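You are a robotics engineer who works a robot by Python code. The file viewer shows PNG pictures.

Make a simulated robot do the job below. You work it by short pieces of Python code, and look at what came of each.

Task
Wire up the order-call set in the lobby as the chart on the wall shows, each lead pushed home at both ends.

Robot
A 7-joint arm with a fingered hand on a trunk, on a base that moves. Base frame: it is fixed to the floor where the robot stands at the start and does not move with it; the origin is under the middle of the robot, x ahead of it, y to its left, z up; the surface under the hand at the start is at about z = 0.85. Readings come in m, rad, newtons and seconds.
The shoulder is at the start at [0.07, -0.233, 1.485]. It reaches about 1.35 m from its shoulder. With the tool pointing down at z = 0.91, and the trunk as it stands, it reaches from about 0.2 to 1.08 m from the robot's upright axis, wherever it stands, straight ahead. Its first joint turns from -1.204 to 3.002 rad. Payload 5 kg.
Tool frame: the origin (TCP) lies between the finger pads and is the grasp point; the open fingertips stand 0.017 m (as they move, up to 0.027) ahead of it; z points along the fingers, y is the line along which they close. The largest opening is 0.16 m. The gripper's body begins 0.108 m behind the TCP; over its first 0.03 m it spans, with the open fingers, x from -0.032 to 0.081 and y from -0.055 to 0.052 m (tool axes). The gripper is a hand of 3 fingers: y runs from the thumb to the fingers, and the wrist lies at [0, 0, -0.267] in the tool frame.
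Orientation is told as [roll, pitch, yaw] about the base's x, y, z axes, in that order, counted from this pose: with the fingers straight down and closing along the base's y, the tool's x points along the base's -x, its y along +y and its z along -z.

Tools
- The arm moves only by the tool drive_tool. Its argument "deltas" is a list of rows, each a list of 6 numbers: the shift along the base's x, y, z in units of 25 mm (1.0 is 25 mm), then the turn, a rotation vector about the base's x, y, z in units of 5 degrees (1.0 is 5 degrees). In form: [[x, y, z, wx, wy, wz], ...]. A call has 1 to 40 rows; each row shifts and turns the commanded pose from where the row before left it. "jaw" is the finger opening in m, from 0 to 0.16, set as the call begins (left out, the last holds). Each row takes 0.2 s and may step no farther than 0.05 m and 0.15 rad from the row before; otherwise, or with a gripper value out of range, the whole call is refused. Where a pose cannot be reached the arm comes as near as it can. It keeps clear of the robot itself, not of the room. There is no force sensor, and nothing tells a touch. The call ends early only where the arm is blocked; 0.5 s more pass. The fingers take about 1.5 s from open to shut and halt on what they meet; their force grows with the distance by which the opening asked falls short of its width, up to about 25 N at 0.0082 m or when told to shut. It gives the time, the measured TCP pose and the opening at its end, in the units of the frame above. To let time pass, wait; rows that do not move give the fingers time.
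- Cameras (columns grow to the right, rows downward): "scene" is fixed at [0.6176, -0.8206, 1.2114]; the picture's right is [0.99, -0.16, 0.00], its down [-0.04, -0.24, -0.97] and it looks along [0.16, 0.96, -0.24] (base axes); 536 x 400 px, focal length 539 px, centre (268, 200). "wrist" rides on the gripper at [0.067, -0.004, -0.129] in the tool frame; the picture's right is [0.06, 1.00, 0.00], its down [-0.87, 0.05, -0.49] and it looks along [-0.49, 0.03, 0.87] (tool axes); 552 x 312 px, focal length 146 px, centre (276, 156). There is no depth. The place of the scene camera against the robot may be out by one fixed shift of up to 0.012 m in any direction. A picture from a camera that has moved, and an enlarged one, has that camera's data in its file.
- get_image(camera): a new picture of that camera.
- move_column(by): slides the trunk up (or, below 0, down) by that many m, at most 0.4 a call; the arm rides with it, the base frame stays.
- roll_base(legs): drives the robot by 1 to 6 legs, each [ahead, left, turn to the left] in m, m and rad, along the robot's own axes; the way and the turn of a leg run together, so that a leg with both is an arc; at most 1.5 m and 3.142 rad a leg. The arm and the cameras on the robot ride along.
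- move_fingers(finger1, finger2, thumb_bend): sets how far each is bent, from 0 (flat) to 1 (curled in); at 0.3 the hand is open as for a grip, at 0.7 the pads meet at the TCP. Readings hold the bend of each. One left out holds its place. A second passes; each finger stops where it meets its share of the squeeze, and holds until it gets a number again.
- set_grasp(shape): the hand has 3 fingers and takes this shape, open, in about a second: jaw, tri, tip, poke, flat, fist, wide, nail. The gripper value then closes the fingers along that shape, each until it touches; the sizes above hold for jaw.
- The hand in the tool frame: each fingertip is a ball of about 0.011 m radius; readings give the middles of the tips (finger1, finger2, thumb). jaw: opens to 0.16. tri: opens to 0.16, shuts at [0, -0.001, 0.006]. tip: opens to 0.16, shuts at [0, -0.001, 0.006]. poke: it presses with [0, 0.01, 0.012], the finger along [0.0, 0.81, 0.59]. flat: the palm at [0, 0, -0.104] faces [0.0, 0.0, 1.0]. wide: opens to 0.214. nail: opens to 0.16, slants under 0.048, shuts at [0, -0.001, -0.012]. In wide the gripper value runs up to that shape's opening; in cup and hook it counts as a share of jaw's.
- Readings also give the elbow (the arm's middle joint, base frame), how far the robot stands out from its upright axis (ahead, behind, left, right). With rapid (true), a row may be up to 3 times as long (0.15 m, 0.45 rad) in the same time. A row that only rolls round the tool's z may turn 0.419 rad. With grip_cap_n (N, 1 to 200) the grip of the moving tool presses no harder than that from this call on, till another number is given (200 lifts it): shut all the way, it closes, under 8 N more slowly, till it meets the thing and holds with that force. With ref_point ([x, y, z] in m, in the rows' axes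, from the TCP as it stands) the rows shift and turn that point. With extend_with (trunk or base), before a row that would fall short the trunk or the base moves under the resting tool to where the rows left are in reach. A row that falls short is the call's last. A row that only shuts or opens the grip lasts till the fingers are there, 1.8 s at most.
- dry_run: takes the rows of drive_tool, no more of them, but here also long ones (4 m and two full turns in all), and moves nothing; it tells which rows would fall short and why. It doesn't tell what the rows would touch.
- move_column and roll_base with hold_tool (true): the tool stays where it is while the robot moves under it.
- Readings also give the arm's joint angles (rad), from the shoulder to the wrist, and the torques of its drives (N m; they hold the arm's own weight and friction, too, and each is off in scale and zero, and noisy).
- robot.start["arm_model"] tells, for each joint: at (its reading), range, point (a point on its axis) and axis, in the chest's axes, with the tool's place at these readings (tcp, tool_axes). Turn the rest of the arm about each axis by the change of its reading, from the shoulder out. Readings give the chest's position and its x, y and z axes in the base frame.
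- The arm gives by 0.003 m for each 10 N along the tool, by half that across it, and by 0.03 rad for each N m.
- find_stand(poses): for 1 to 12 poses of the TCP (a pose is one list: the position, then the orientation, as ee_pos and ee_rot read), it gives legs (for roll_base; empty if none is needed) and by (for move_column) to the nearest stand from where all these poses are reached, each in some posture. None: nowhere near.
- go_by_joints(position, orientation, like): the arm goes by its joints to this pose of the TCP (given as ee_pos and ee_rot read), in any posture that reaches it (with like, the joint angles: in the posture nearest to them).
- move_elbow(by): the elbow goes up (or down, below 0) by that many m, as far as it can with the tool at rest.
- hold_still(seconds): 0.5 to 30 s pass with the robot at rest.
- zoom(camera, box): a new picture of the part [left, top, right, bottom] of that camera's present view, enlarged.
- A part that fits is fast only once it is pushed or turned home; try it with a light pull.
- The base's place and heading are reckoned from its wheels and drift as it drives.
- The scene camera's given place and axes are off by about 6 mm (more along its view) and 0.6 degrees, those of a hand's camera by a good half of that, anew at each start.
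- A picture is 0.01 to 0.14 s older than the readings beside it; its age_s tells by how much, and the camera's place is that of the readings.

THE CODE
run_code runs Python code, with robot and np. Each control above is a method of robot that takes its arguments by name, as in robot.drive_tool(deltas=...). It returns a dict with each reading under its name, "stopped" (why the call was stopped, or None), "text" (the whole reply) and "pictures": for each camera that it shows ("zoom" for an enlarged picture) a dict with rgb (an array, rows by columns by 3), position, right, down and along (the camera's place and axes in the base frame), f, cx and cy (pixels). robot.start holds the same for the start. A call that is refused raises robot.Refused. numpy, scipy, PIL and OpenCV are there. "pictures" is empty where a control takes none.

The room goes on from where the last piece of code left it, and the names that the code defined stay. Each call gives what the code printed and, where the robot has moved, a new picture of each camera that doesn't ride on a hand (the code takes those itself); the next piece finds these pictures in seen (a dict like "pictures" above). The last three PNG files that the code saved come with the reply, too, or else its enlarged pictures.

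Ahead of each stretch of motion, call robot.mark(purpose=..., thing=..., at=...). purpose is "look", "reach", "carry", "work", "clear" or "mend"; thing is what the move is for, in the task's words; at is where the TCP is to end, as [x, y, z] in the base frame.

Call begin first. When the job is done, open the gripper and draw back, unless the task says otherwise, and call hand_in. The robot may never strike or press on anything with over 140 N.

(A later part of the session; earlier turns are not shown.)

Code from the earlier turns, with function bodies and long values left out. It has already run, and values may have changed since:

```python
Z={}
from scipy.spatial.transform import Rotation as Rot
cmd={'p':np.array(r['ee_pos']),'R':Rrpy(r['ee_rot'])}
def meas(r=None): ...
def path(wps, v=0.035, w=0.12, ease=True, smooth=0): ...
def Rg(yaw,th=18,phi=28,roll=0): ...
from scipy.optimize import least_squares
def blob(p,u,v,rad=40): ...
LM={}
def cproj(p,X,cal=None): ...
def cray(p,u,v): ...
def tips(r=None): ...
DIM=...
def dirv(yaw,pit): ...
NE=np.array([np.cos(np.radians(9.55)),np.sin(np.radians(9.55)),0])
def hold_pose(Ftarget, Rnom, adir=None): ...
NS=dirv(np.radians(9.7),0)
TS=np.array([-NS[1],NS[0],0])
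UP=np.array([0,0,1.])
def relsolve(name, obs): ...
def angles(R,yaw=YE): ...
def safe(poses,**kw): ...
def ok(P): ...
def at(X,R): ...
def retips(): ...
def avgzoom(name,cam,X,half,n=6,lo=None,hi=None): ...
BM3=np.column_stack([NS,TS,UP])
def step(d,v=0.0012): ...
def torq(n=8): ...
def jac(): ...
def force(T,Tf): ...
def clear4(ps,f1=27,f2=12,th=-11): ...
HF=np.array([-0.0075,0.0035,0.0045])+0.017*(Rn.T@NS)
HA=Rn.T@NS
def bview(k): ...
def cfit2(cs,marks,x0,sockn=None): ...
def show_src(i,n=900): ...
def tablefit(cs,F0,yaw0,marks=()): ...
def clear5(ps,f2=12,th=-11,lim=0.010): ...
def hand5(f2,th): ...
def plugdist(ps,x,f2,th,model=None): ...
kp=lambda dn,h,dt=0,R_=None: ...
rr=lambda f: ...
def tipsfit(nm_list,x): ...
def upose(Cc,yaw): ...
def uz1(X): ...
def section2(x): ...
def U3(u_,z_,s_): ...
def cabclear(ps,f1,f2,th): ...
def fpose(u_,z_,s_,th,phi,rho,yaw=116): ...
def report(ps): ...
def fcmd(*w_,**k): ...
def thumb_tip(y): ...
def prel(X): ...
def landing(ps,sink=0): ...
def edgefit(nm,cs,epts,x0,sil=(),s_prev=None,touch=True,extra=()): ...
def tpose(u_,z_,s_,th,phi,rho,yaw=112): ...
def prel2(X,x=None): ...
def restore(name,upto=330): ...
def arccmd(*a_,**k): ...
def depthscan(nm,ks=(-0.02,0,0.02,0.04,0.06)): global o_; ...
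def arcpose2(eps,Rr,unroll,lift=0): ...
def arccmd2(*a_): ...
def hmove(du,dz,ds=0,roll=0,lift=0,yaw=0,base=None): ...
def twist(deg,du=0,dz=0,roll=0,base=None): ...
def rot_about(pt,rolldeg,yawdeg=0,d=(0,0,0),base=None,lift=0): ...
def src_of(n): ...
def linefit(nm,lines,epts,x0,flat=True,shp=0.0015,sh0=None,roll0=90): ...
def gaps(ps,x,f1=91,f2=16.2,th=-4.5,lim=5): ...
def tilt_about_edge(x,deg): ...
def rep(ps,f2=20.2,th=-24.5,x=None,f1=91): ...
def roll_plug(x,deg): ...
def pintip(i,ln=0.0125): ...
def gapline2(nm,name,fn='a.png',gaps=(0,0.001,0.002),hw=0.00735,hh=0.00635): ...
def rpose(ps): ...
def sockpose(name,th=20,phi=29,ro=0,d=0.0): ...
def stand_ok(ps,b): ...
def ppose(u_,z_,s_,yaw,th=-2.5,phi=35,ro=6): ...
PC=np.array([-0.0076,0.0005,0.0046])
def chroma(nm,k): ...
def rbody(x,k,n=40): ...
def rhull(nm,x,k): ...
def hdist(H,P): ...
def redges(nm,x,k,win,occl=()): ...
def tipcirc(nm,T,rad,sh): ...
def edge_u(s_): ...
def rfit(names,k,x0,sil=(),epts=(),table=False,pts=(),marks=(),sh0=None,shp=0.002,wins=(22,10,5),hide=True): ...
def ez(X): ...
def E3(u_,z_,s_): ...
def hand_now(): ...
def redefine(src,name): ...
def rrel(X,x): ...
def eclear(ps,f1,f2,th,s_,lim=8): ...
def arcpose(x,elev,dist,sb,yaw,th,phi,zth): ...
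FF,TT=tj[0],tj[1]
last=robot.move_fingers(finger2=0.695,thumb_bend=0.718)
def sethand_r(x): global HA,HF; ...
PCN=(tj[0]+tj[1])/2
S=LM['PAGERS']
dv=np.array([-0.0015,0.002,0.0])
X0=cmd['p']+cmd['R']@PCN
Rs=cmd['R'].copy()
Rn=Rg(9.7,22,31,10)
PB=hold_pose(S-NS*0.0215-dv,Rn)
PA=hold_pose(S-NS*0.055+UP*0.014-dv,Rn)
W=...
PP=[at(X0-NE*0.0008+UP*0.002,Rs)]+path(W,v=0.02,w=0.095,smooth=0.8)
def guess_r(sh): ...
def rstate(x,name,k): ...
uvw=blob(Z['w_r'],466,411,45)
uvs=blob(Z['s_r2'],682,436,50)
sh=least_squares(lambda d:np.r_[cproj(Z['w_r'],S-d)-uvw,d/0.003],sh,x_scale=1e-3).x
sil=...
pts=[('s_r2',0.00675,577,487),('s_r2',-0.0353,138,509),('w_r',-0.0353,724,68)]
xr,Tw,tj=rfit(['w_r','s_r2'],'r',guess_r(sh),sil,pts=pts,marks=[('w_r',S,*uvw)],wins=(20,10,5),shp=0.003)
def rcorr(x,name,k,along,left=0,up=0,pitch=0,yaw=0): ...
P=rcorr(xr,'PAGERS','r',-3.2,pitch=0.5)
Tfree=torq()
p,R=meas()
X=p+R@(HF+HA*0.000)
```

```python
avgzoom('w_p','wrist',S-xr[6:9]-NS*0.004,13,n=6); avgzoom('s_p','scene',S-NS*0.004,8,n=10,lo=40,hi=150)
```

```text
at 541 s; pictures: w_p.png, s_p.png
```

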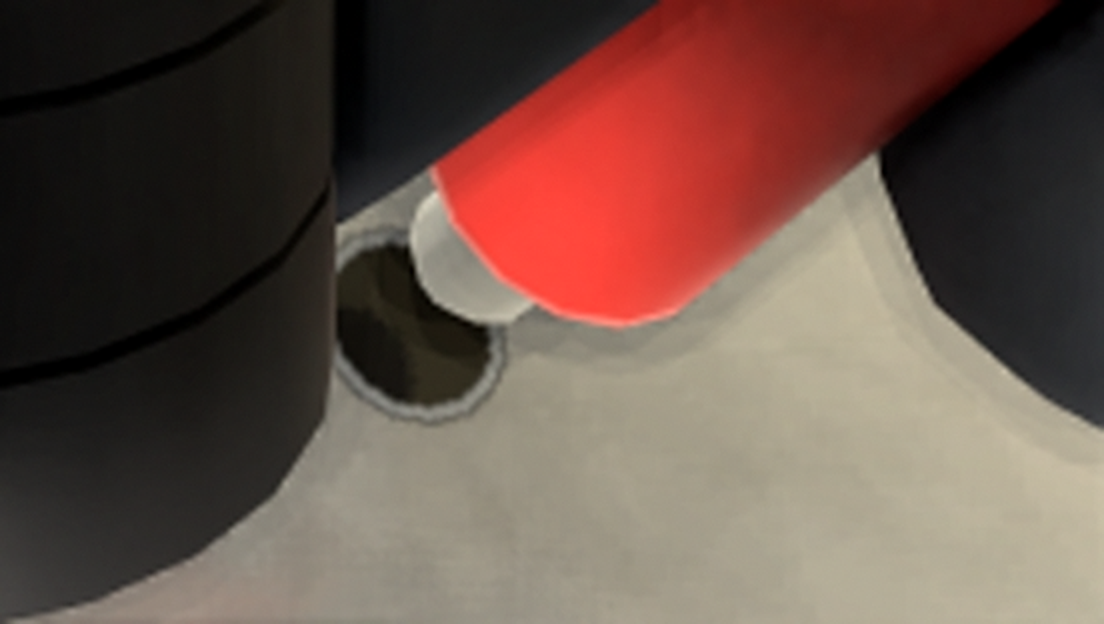

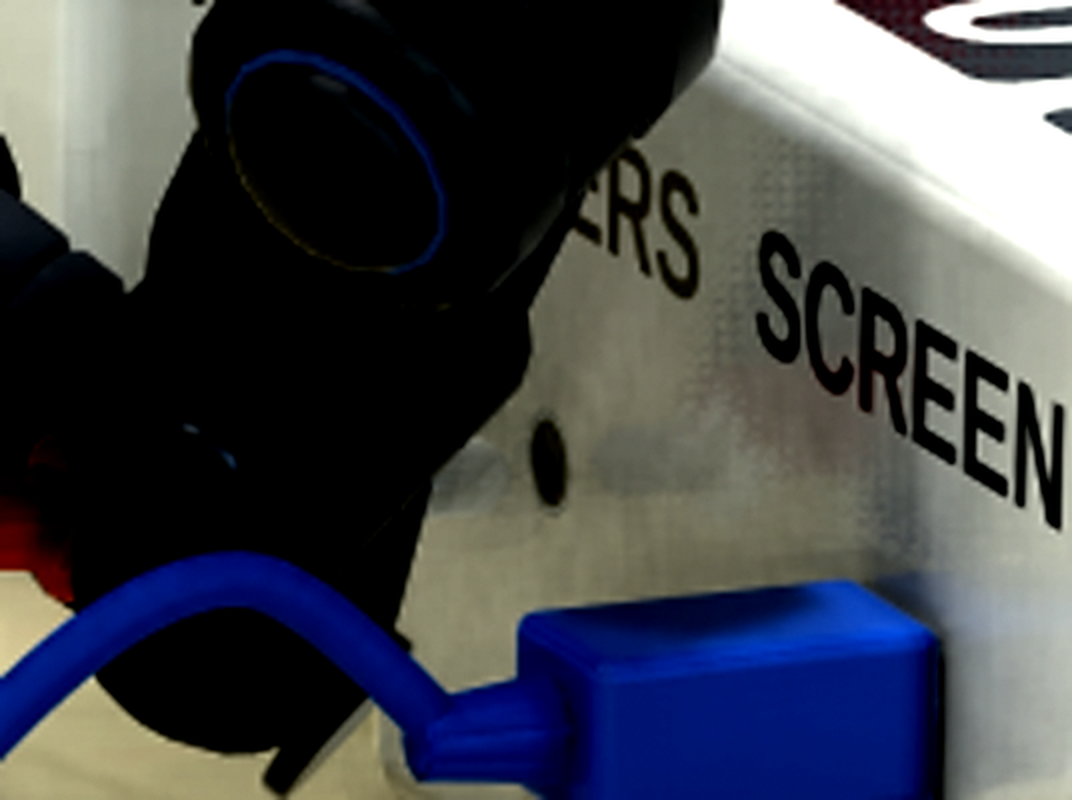

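```python
def ballfit(nm,pts,X0,rad):
    def res(d): return np.r_[[(np.linalg.norm(np.cross(X0+d-cray(Z[nm],*q)[0],cray(Z[nm],*q)[1]))-rad)/0.0001 for q in pts],d@cray(Z[nm],*pts[0])[1]/0.0001]
    s=least_squares(res,np.zeros(3),x_scale=1e-3); print('ball res',s.fun.round(1)); return cproj(Z[nm],X0+s.x)
def ringfit(nm,pts,X0):
    def res(v):
        c=X0+TS*v[0]+UP*v[1]; o=[]
        for q in pts:
            o0,D=cray(Z[nm],*q); Xp=o0+D*((c-o0)@NS)/(D@NS); o.append((np.linalg.norm(Xp-c)-v[2])/0.0001)
        return o
    s=least_squares(res,[0,0,0.0035],x_scale=1e-3); print('ring r %.2f'%(s.x[2]*1000),s.fun.round(1)); return cproj(Z[nm],X0+TS*s.x[0]+UP*s.x[1])
ub=ballfit('w_p',[(437,194),(414,220),(410,250),(424,289),(460,314),(495,323)],S-NS*0.006-xr[6:9],0.00275)
ur=ringfit('w_p',[(385,226),(345,237),(340,378),(380,411),(430,423),(475,408),(503,372),(508,345)],S-xr[6:9]); print(ub,ur)
rel=relsolve('PAGERS',[('w_p',ur,ub),('s_p',(548.5,462),(478,477))])
pts=[('s_p',0.00675,478,477),('s_r2',-0.0353,166,517),('w_r',-0.0353,750,53),('w_p',0.00675,*ub)]
xr,Tw,tj=rfit(['w_r','s_r2'],'r',guess_r(xr[6:9]),[],pts=pts,marks=[('w_p',S,*ur)],wins=(16,8,5),shp=0.003); rstate(xr,'PAGERS','r')
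```

```text
ball res [-1.4  0.7  0.6  0.2 -1.1  0.1  0. ]
ring r 3.96 [-0.5  0.1  0.4  0.2 -0.4 -0.8  0.2  0.7]
[489.3091 245.3945] [410.5558 323.4318]
along,left,up mm [-5.45  0.18 -0.73] res px [-0.1  0.4 -0.4  0.7]
n {'w_r': 57, 's_r2': 2} rms 1.42 yaw/pitch [10.  0.] shift [-1.  -0.5  0.5] tips [[-15.7, 13.7, 5.7], [-0.8, -12.4, 3.5]]
f2 ez [400.8  35.4 453. ] left/up/behind [13.8  0.3 16.5] gap -2.7
th ez [400.6  32.7 423. ] left/up/behind [-16.3  -2.5  16.7] gap -1.2
front [417.2  35.2 439.4] s16 [401.2  35.2 439.2]
tip rel [-2.88  0.04 -0.39] front [-12.38  -0.01  -0.39] yaw err 0.3 pitch 0.0
at 541 s; pictures: a.png, b.png
```

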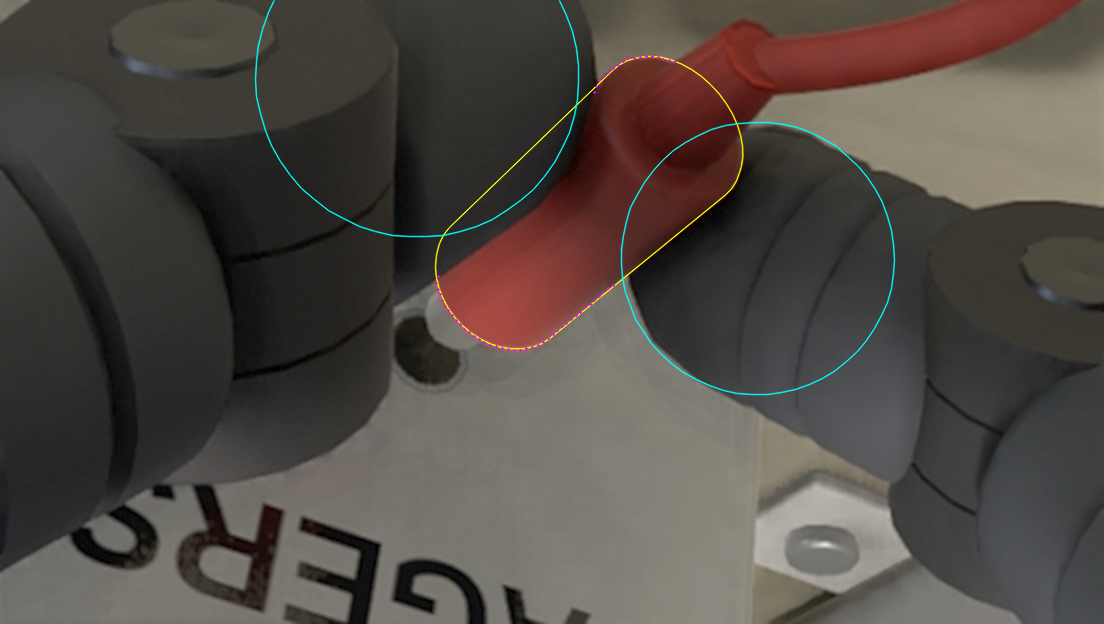

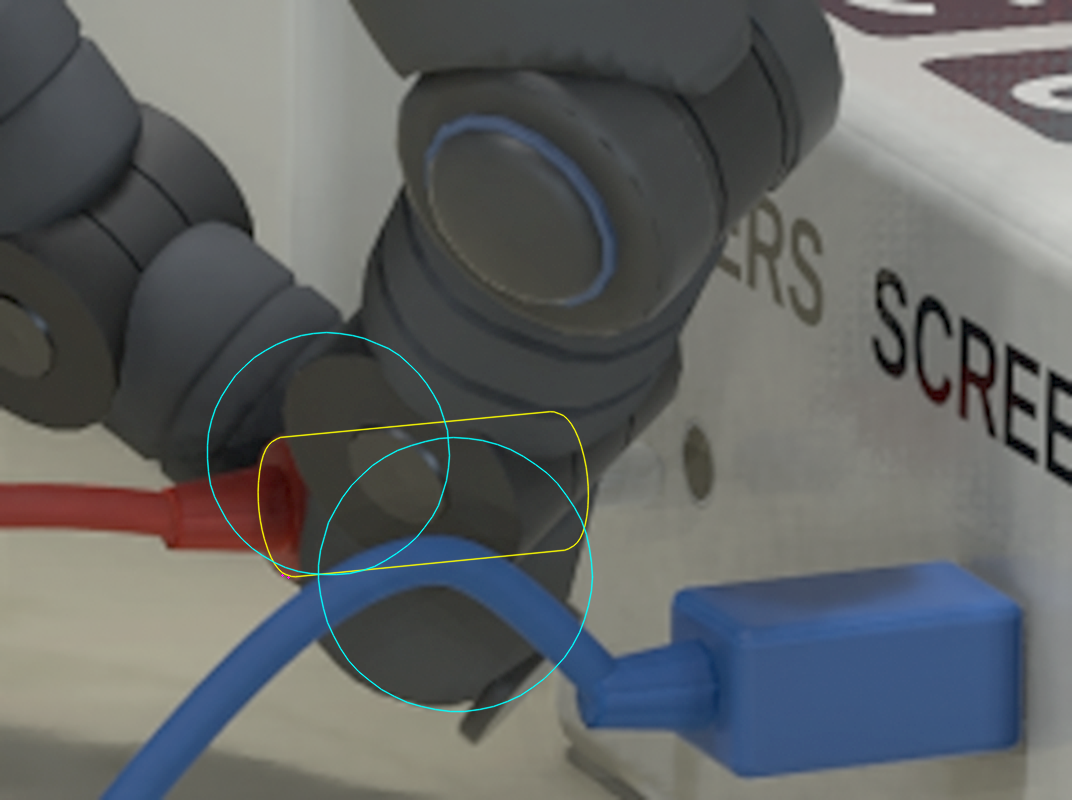

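```python
sethand_r(xr)
P1=step((1.2,-0.1,0.55)); P2=step((5.6,-0.1,0.6))
robot.mark(purpose='work',thing='red lead plug into keypad PAGERS',at=[float(v) for v in step((14,0,0.6))[0]])
r=safe(path([P1,P2],v=0.0014)); J=jac(); print(np.round(last['fingertips'],4).tolist(),force(torq(),Tfree))
avgzoom('w_p','wrist',S-xr[6:9]-NS*0.006,22,n=3); avgzoom('s_p','scene',S-NS*0.014,16,n=4)
```

```text
HF [-22.4  -6.2  10.2] HA [-0.789 -0.478  0.386]
err mm [-0.4  0.4 -0.1] deg [-0.46 -0.35 -0.08]
[[0.0152, 0.0905, 0.0054], [-0.0146, 0.0137, 0.0063], [0.0006, -0.0107, 0.0039]] (array([ 1.3,  0.7, -0.3]), array([1.2, 0.9, 1.8]))
at 542 s; pictures: scene, w_p.png, s_p.png
```

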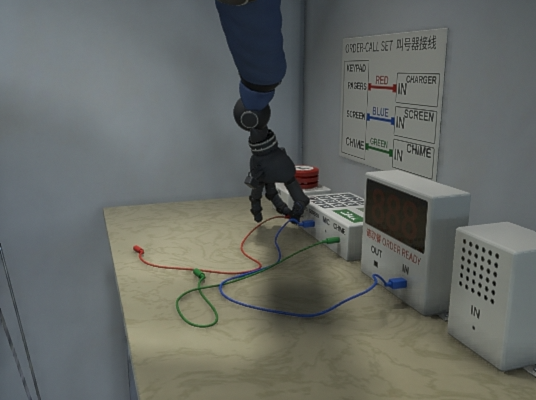

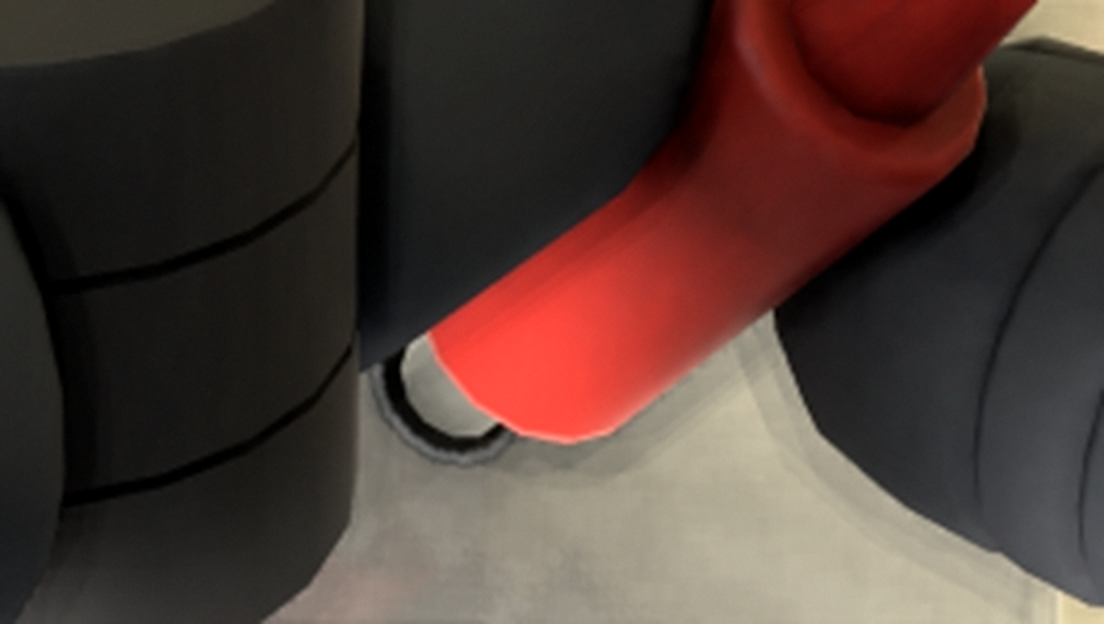

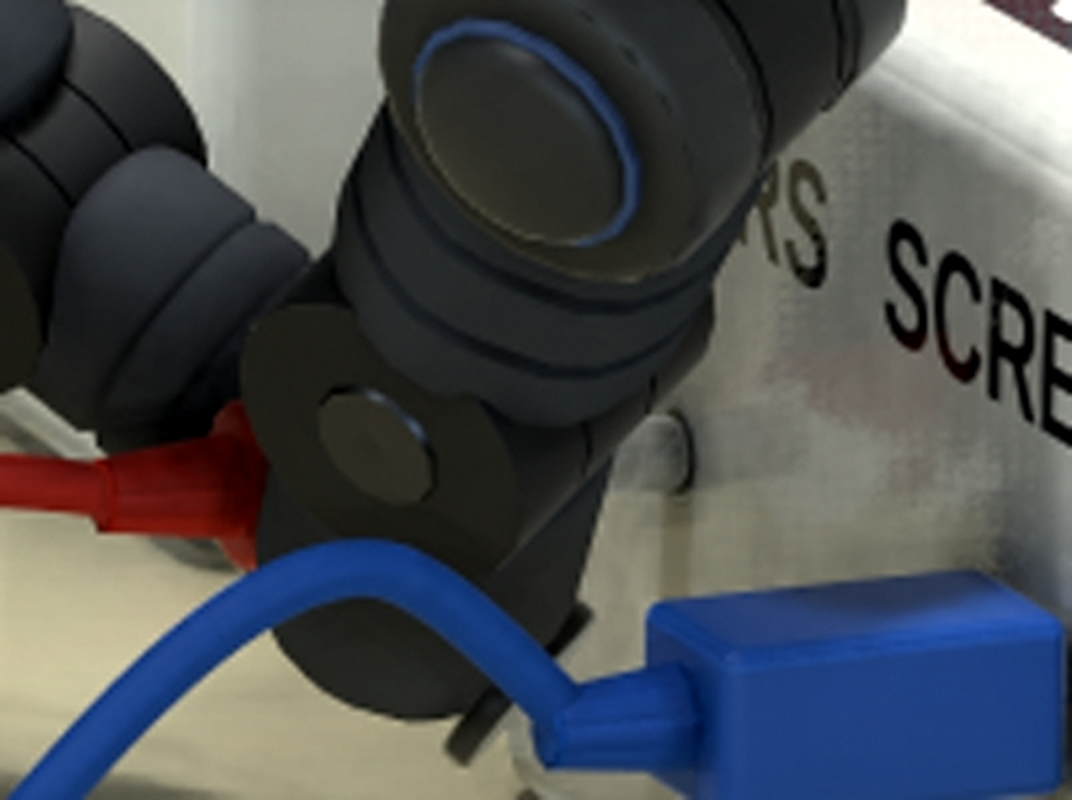

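```python
last=robot.move_fingers(finger2=0.704,thumb_bend=0.722); print(np.round(np.array(last['fingertips'])*1000,1).tolist())
r=safe([step((4.5,0,0)),step((8.5,0,0)),step((11,0,0))]); J=jac(); print(np.round(last['fingertips'],4).tolist(),force(torq(),Tfree),np.round((tips()+xr[6:9]-S)@BM3*1000,1).tolist())
avgzoom('w_r','wrist',S-xr[6:9]-NS*0.012,34,n=3); avgzoom('s_r2','scene',S-NS*0.014,16,n=4)
```

```text
[[15.2, 90.5, 5.4], [-14.6, 17.0, 10.8], [-0.4, -6.2, 3.8]]
err mm [-0.4  1.1  0.4] deg [-0.23 -0.22  0.21]
[[0.0152, 0.0905, 0.0054], [-0.0151, 0.01, 0.0083], [0.0004, -0.0147, 0.0025]] (array([ 2.9, -1.3, -0.3]), array([1.2, 0.9, 1.8])) [[-75.6, 70.7, -13.3], [-11.5, 15.0, 0.7], [-13.9, -14.6, 0.8]]
at 544 s; pictures: scene, w_r.png, s_r2.png
```

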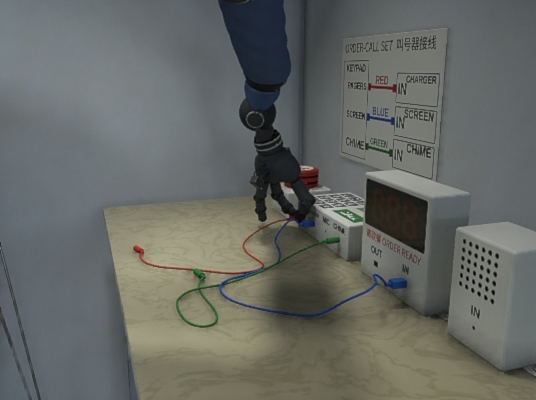

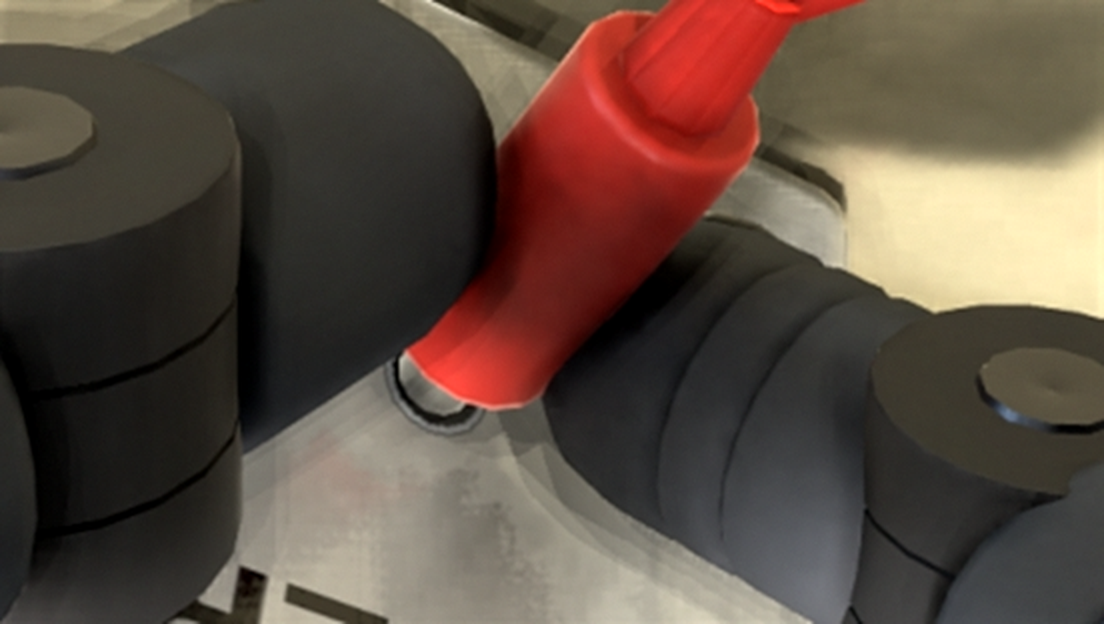

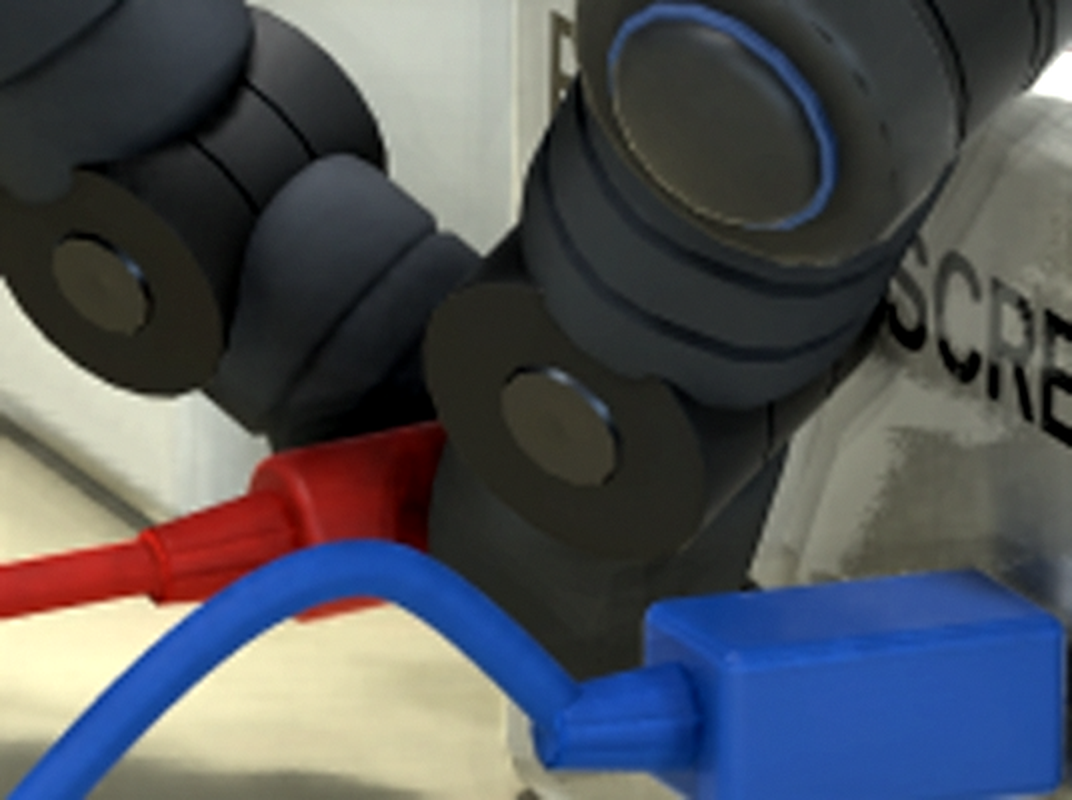

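```python
ur=ringfit('w_r',[(386,365),(391,393),(410,420),(445,436),(472,430),(485,413)],S-xr[6:9]); print(ur,cproj(Z['w_r'],S-xr[6:9]))
x0=xr.copy(); x0[:3]=S-NS*0.0055-UP*0.0007; x0[3]=np.radians(14); x0[4]=np.radians(8)
sil=[('w_r',2,u,v) for u,v in[(440,45),(480,100),(497,170)]]+[('w_r',1,u,v) for u,v in[(545,400),(562,455)]]+[('s_r2',2,u,v) for u,v in[(432,490),(429,540)]]
retips()
xr2,Tw,tj=rfit(['w_r','s_r2'],'r',x0,sil,pts=[('s_r2',-0.0353,150,567)],marks=[('w_r',S,*ur)],wins=(30,14,8,5),shp=0.001); rstate(xr2,'PAGERS','r')
print(np.round((Tw-S)@BM3*1000,1)); p,R=hand_now(); print(clear4((p+xr2[6:9],R),91,10,-14.7))
```

```text
ring r 3.94 [ 0.  -0.2  0.3 -0.1 -0.1  0.1]
[437.1476 383.5941] [420.1614 389.0441]
tips [[15.0, 90.6, 6.2], [-15.7, 9.8, 7.6], [-0.9, -15.3, 1.5]]
n {'w_r': 75, 's_r2': 31} rms 0.98 yaw/pitch [13.4  5.2] shift [-0.1 -1.2  0.7] tips [[-15.7, 10.9, 7.5], [-0.4, -14.2, 1.2]]
f2 ez [418.3  34.7 452.8] left/up/behind [14.6  0.3  4.6] gap -1.9
th ez [415.9  35.4 422.8] left/up/behind [-15.2   1.3   8.7] gap -2.3
front [423.8  34.9 438.6] s16 [407.9  33.4 437.5]
tip rel [ 3.64 -0.22  0.2 ] front [-5.8  -0.83 -0.66] yaw err 3.7 pitch 5.2
[[-11.3  13.4  -0.8]
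 [-13.6 -16.6  -0.1]]
{'keypad:th1': 1.3, 'keypad:thN': -0.6, 'keypad:f2N': 1.2, 'keypad:thK2': 4.0, 'keypad:f2a': 2.3, 'keypad:thK1': 0.0, 'keypad:th2': 0.8, 'keypad:th3': 2.1, 'top': (6.8, 'f1N')}
at 544 s; pictures: scene, a.png, b.png
```

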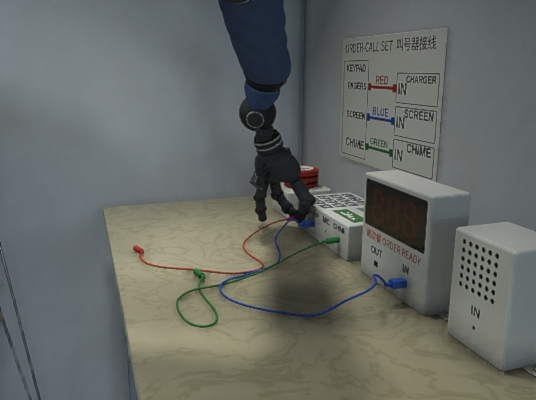

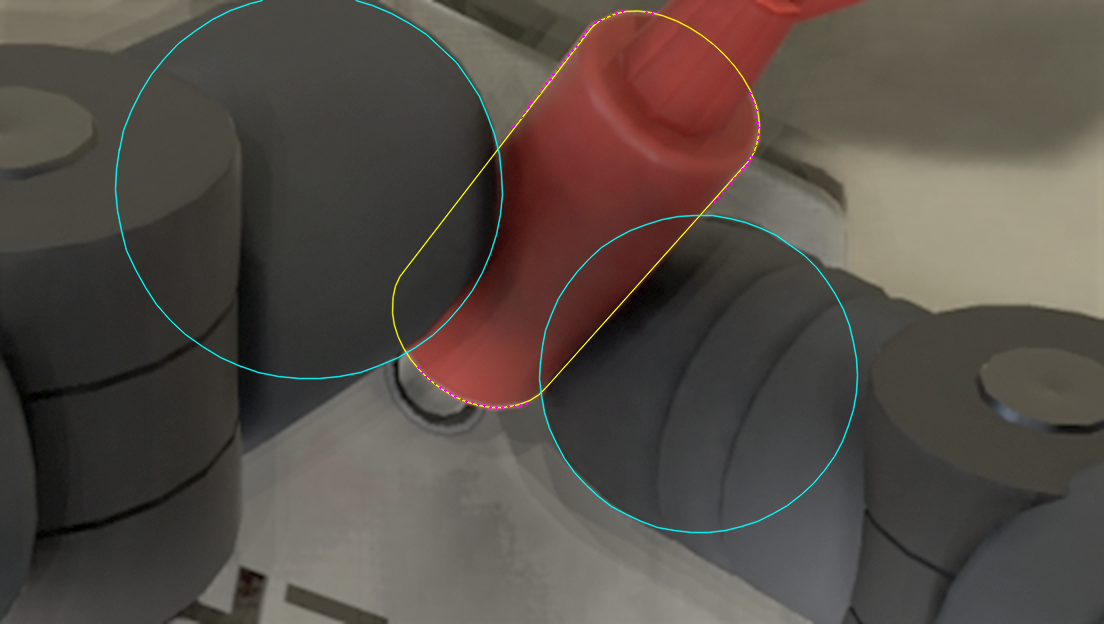

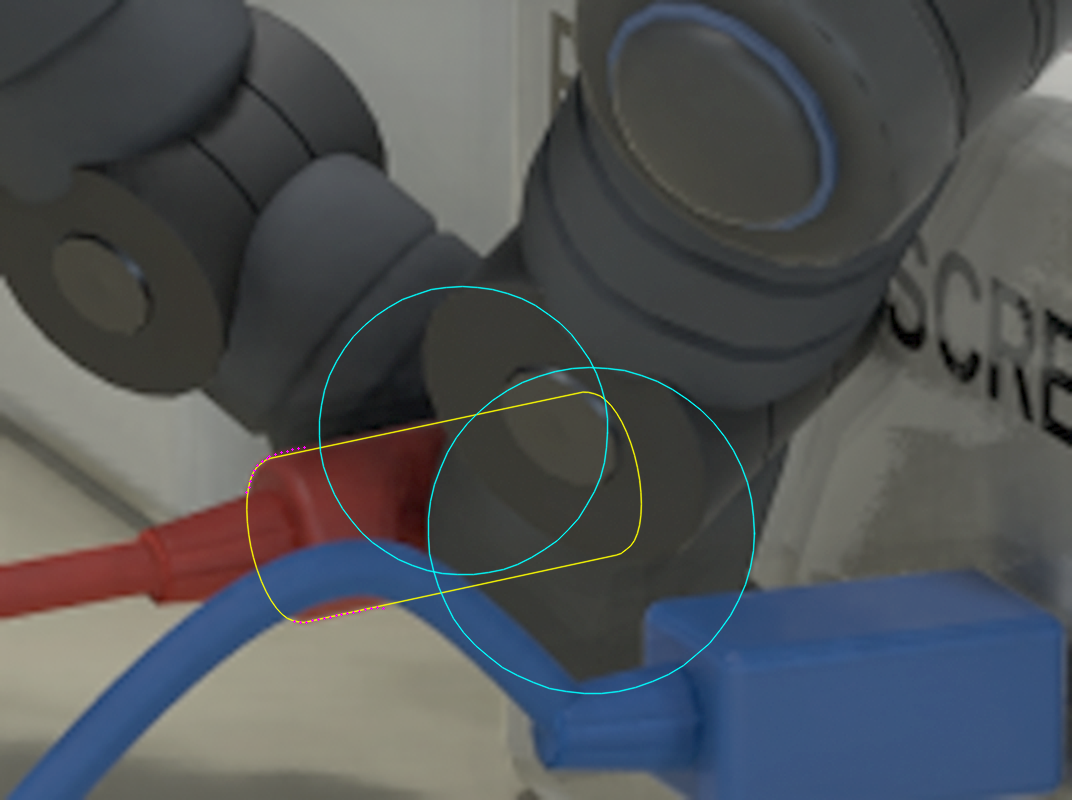

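```python
xr=xr2; sethand_r(xr); PCN=np.array([-0.0075,0.0,0.0045])
X0=cmd['p']+cmd['R']@PCN; Rs=cmd['R'].copy(); RE=Rg(126,17,32,-22); dvE=np.array([-0.002,0.0028,0.0007])
XE=E3(-4.5,6,540)
W=[at(X0-NS*0.016,Rs),at(X0-NS*0.05+UP*0.02,Rs),at([0.70,0.375,0.95],Rg(40,21,31,6)),at([0.53,0.40,0.945],Rg(98,19,31,-8)),at(XE+UP*0.055-NE*0.002-dvE,RE),at(XE+UP*0.022-NE*0.001-dvE,RE)]
PP=[step((-1.5,0,0)),step((-5,0,0))]+path(W,v=0.02,w=0.095,smooth=0.8)[1:]; print(len(PP),ok(PP),[eclear((q[0]+dvE,q[1]),91,12,-12,540,15) for q in PP[-9:]])
robot.mark(purpose='mend',thing='red lead plug: grip it anew further back',at=[float(v) for v in at(XE-dvE,RE)[0]])
r=safe(PP); retips(); print(last['joint angles'])
p,R=meas(); X=p+R@PCN
avgzoom('w_r','wrist',X,48,n=2); avgzoom('s_r2','scene',X-UP*0.006,28,n=2)
```

```text
HF [-13.6  -4.2   7.2] HA [-0.847 -0.433  0.308]
32 OK [{}, {}, {}, {}, {}, {}, {'f1a': 14.1}, {'f1a': 13.8}, {'f1a': 13.6, 'f2N': 11.7}]
err mm [-0.2 -0.4  2.5] deg [0.51 0.05 0.19]
tips [[15.9, 89.9, 5.6], [-14.6, 10.3, 6.2], [0.2, -14.8, 2.0]]
[1.335, 0.216, -2.161, 2.251, -0.632, -0.813, -1.196]
at 551 s; pictures: scene, w_r.png, s_r2.png
```

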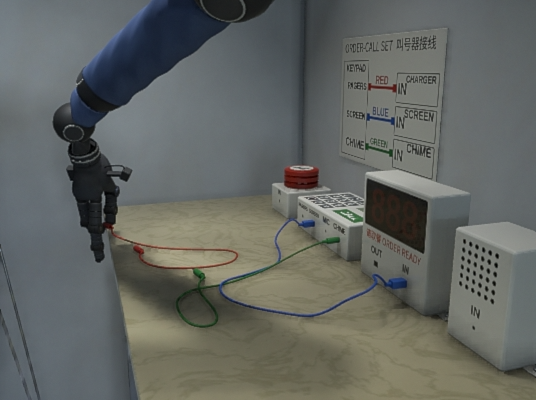

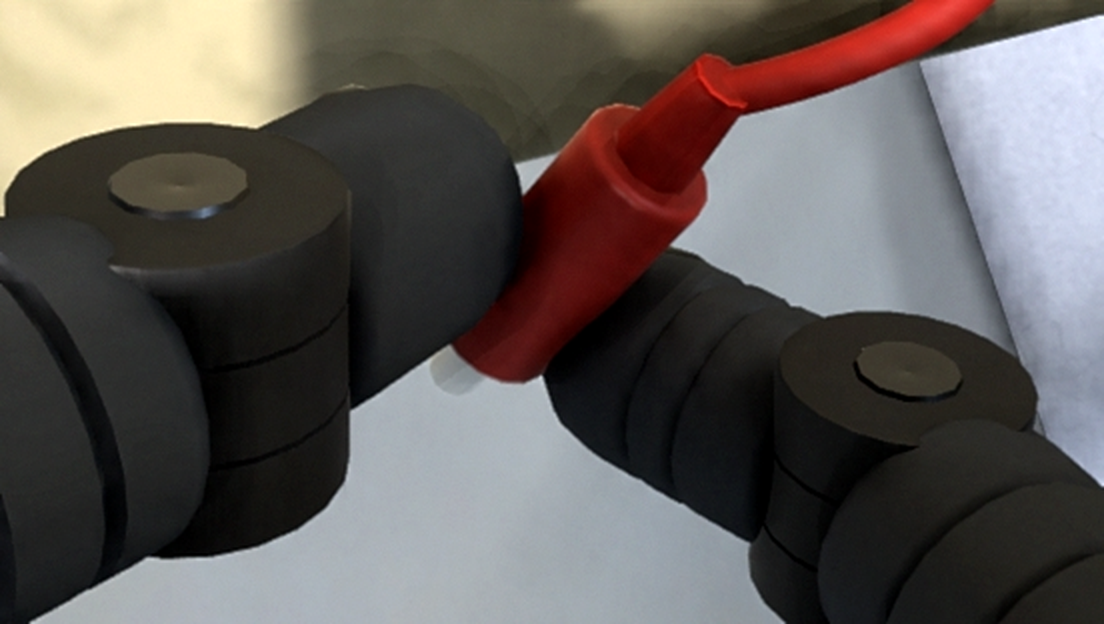

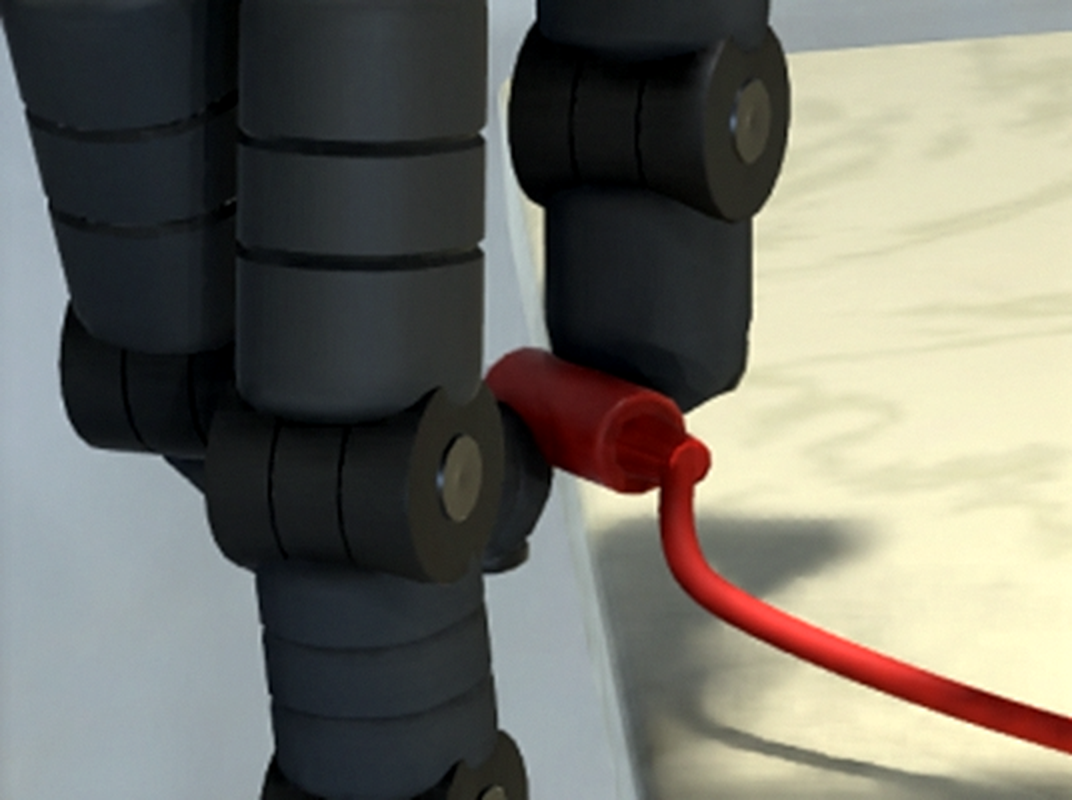

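```python
sil=[('w_r',2,u,v) for u,v in[(420,87),(475,115),(513,165),(523,222)]]+[('w_r',1,u,v) for u,v in[(545,378),(558,418)]]+[('s_r2',2,u,v) for u,v in[(545,300),(750,300),(745,370),(700,404)]]+[('s_r2',1,u,v) for u,v in[(552,478),(545,515)]]
epts=[('w_r',1100,16),('w_r',922,61),('w_r',520,162),('s_r2',600,600),('s_r2',635,795)]
xr,Tw,tj=rfit(['w_r','s_r2'],'r',guess_r(np.array([-0.002,0.0025,0])),sil,epts,pts=[('s_r2',-0.0353,690,460),('w_r',-0.0353,721,82)],wins=(30,14,8,5),shp=0.002)
```

```text
n {'w_r': 56, 's_r2': 34} rms 0.67 yaw/pitch [128.3   1.1] shift [-1.  -0.2  0.5] tips [[-15.4, 10.9, 5.6], [-0.6, -13.4, 1.9]]
f2 ez [-15.3  22.8 530.5] left/up/behind [12.4 -5.5  7. ] gap -2.9
th ez [  7.5  36.9 541. ] left/up/behind [-12.5   8.7   8.5] gap -2.4
front [ -7.6  28.4 542.5] s16 [ -0.1  28.1 528.5]
at 551 s; pictures: a.png, b.png
```

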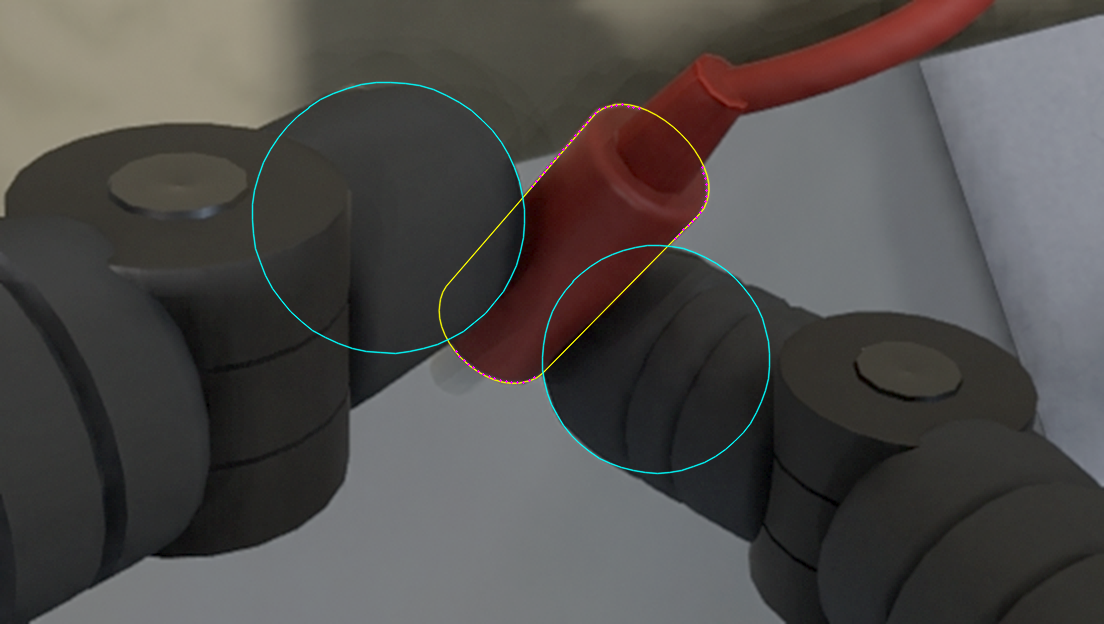

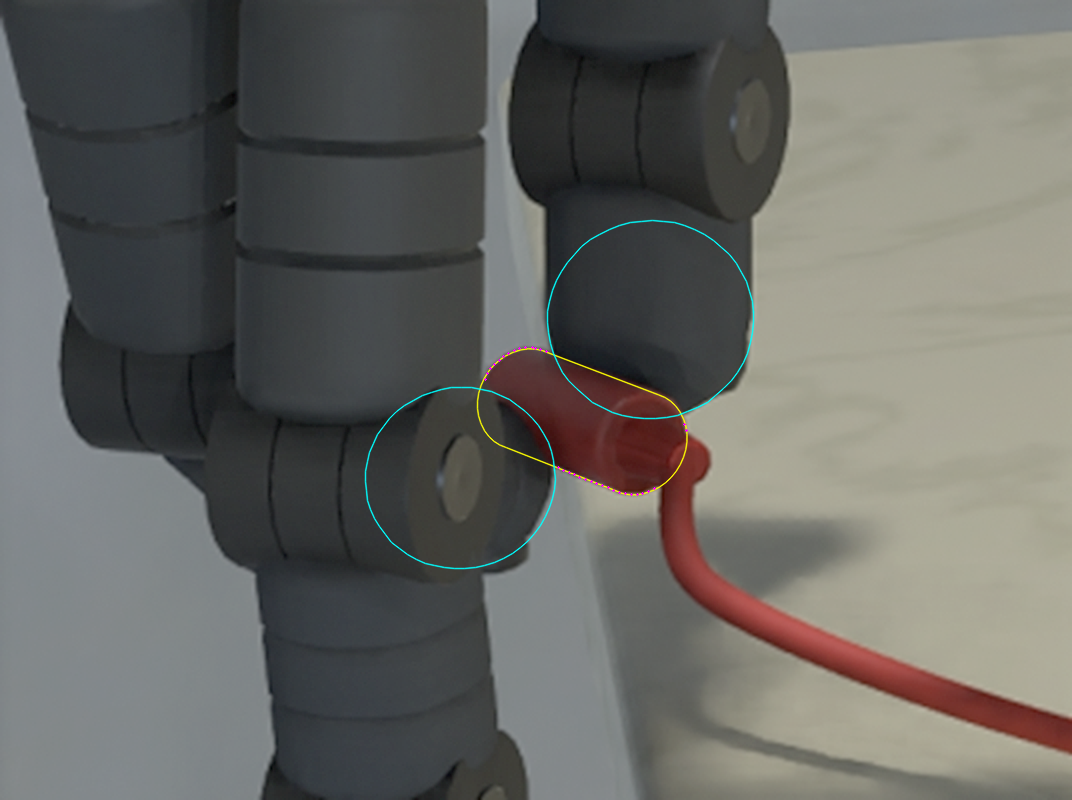

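```python
Xc=cmd['p']+cmd['R']@PCN; R1_=Rot.from_rotvec(UP*np.radians(-3)).as_matrix()@cmd['R']
A1=at(Xc-UP*0.016+NE*0.0018,R1_); A2=at(Xc-UP*0.0212+NE*0.0020,R1_)
r=safe(path([A1],v=0.005,w=0.04)+[at(Xc-UP*0.019+NE*0.002,R1_),A2]); 
p,R=hand_now(); print('plug z',ez(p+xr[6:9]+R@(R1_.T@Rot.from_rotvec(UP*np.radians(-3)).as_matrix()@np.eye(3))@np.zeros(3))) if False else None
print([ez(t+xr[6:9]).tolist() for t in tips()[1:]])
X=cmd['p']+cmd['R']@PCN
avgzoom('w_r','wrist',X,48,n=2); avgzoom('s_r2','scene',X,28,n=2)
```

```text
err mm [-0.1  0.6  0.8] deg [ 0.44 -0.01  0.62]
[[-13.3, -0.2, 534.4], [9.9, 15.3, 543.7]]
at 553 s; pictures: scene, w_r.png, s_r2.png
```

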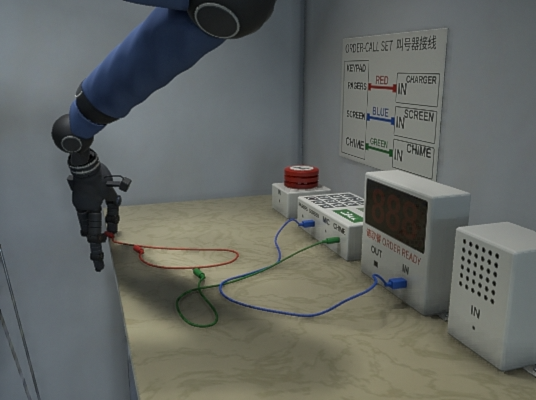

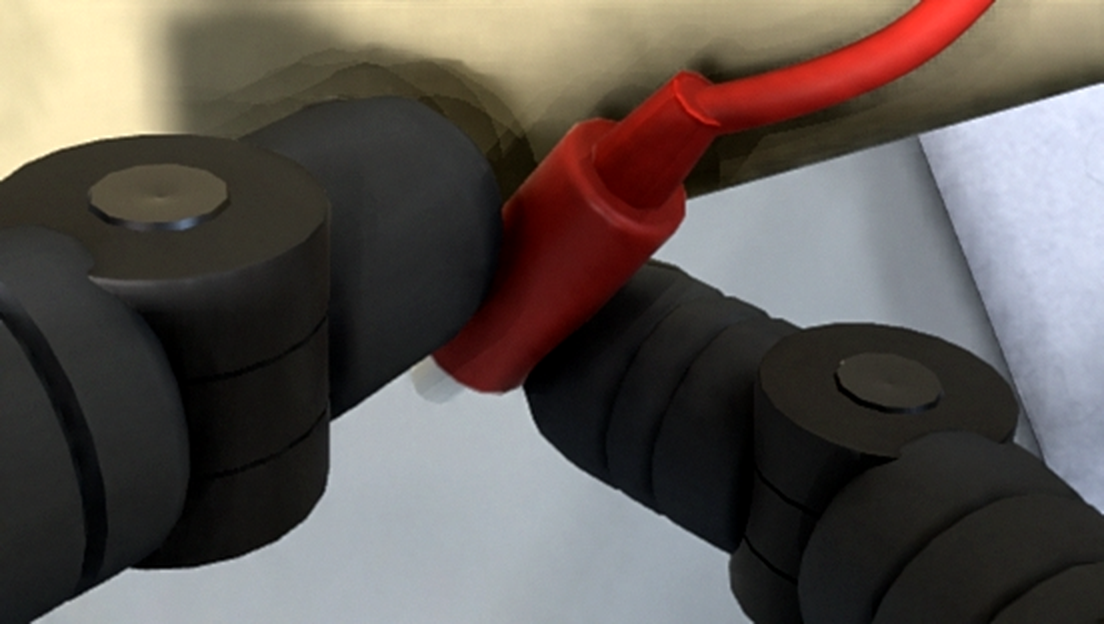

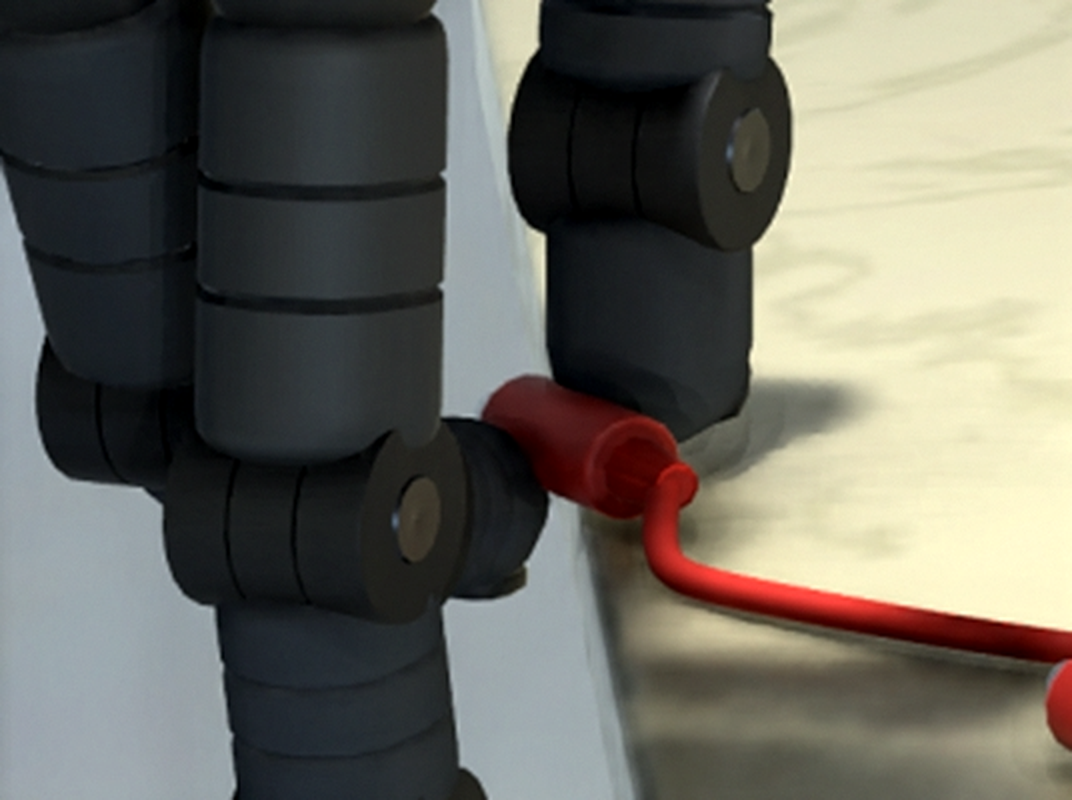

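```python
print({k:last[k] for k in last if k in ('ee_pos','ee_rot','fingertips','bends','opening')}, list(last.keys()))
print('cmd',cmd['p'],angles(cmd['R'],125))
print('HF',HF,'HA',HA,'FF',FF,'TT',TT,'PC',PC,'PCN',PCN)
T=tips(); print([ez(t) for t in T])
Xc=T[1:].mean(0)
avgzoom('w_r','wrist',Xc,46,4); avgzoom('s_r2','scene',Xc,45,4)
```

```text
{'ee_pos': [0.453, 0.3621, 0.8605], 'ee_rot': [-0.487, -0.034, 2.782], 'fingertips': [[0.0152, 0.0905, 0.0054], [-0.0145, 0.0105, 0.0078], [0.0003, -0.0144, 0.0029]]} ['stopped', 'text', 'clock', 'ee_pos', 'ee_rot', 'finger_gap', 'shape', 'bend', 'fingertips', 'joint angles', 'joint torques', 'elbow', "joints allow a turn about the tool's z of", 'trunk travel left (down, up)', 'robot x, y, heading', 'stands out', 'chest position', 'chest axes', 'pictures']
cmd [0.4531 0.3615 0.8597] [ 16.2418  30.0686 -22.5525]
HF [-0.0136 -0.0042  0.0072] HA [-0.8472 -0.4328  0.3081] FF [-0.0152  0.0183  0.0058] TT [ 0.0002 -0.0173  0.0036] PC [-0.0076  0.0005  0.0046] PCN [-0.0075  0.      0.0045]
[array([-24.4, -36.9, 458. ]), array([-12.3,  -0.6, 534.4]), array([ 11. ,  14.9, 543.8])]
at 553 s; pictures: w_r.png, s_r2.png
```

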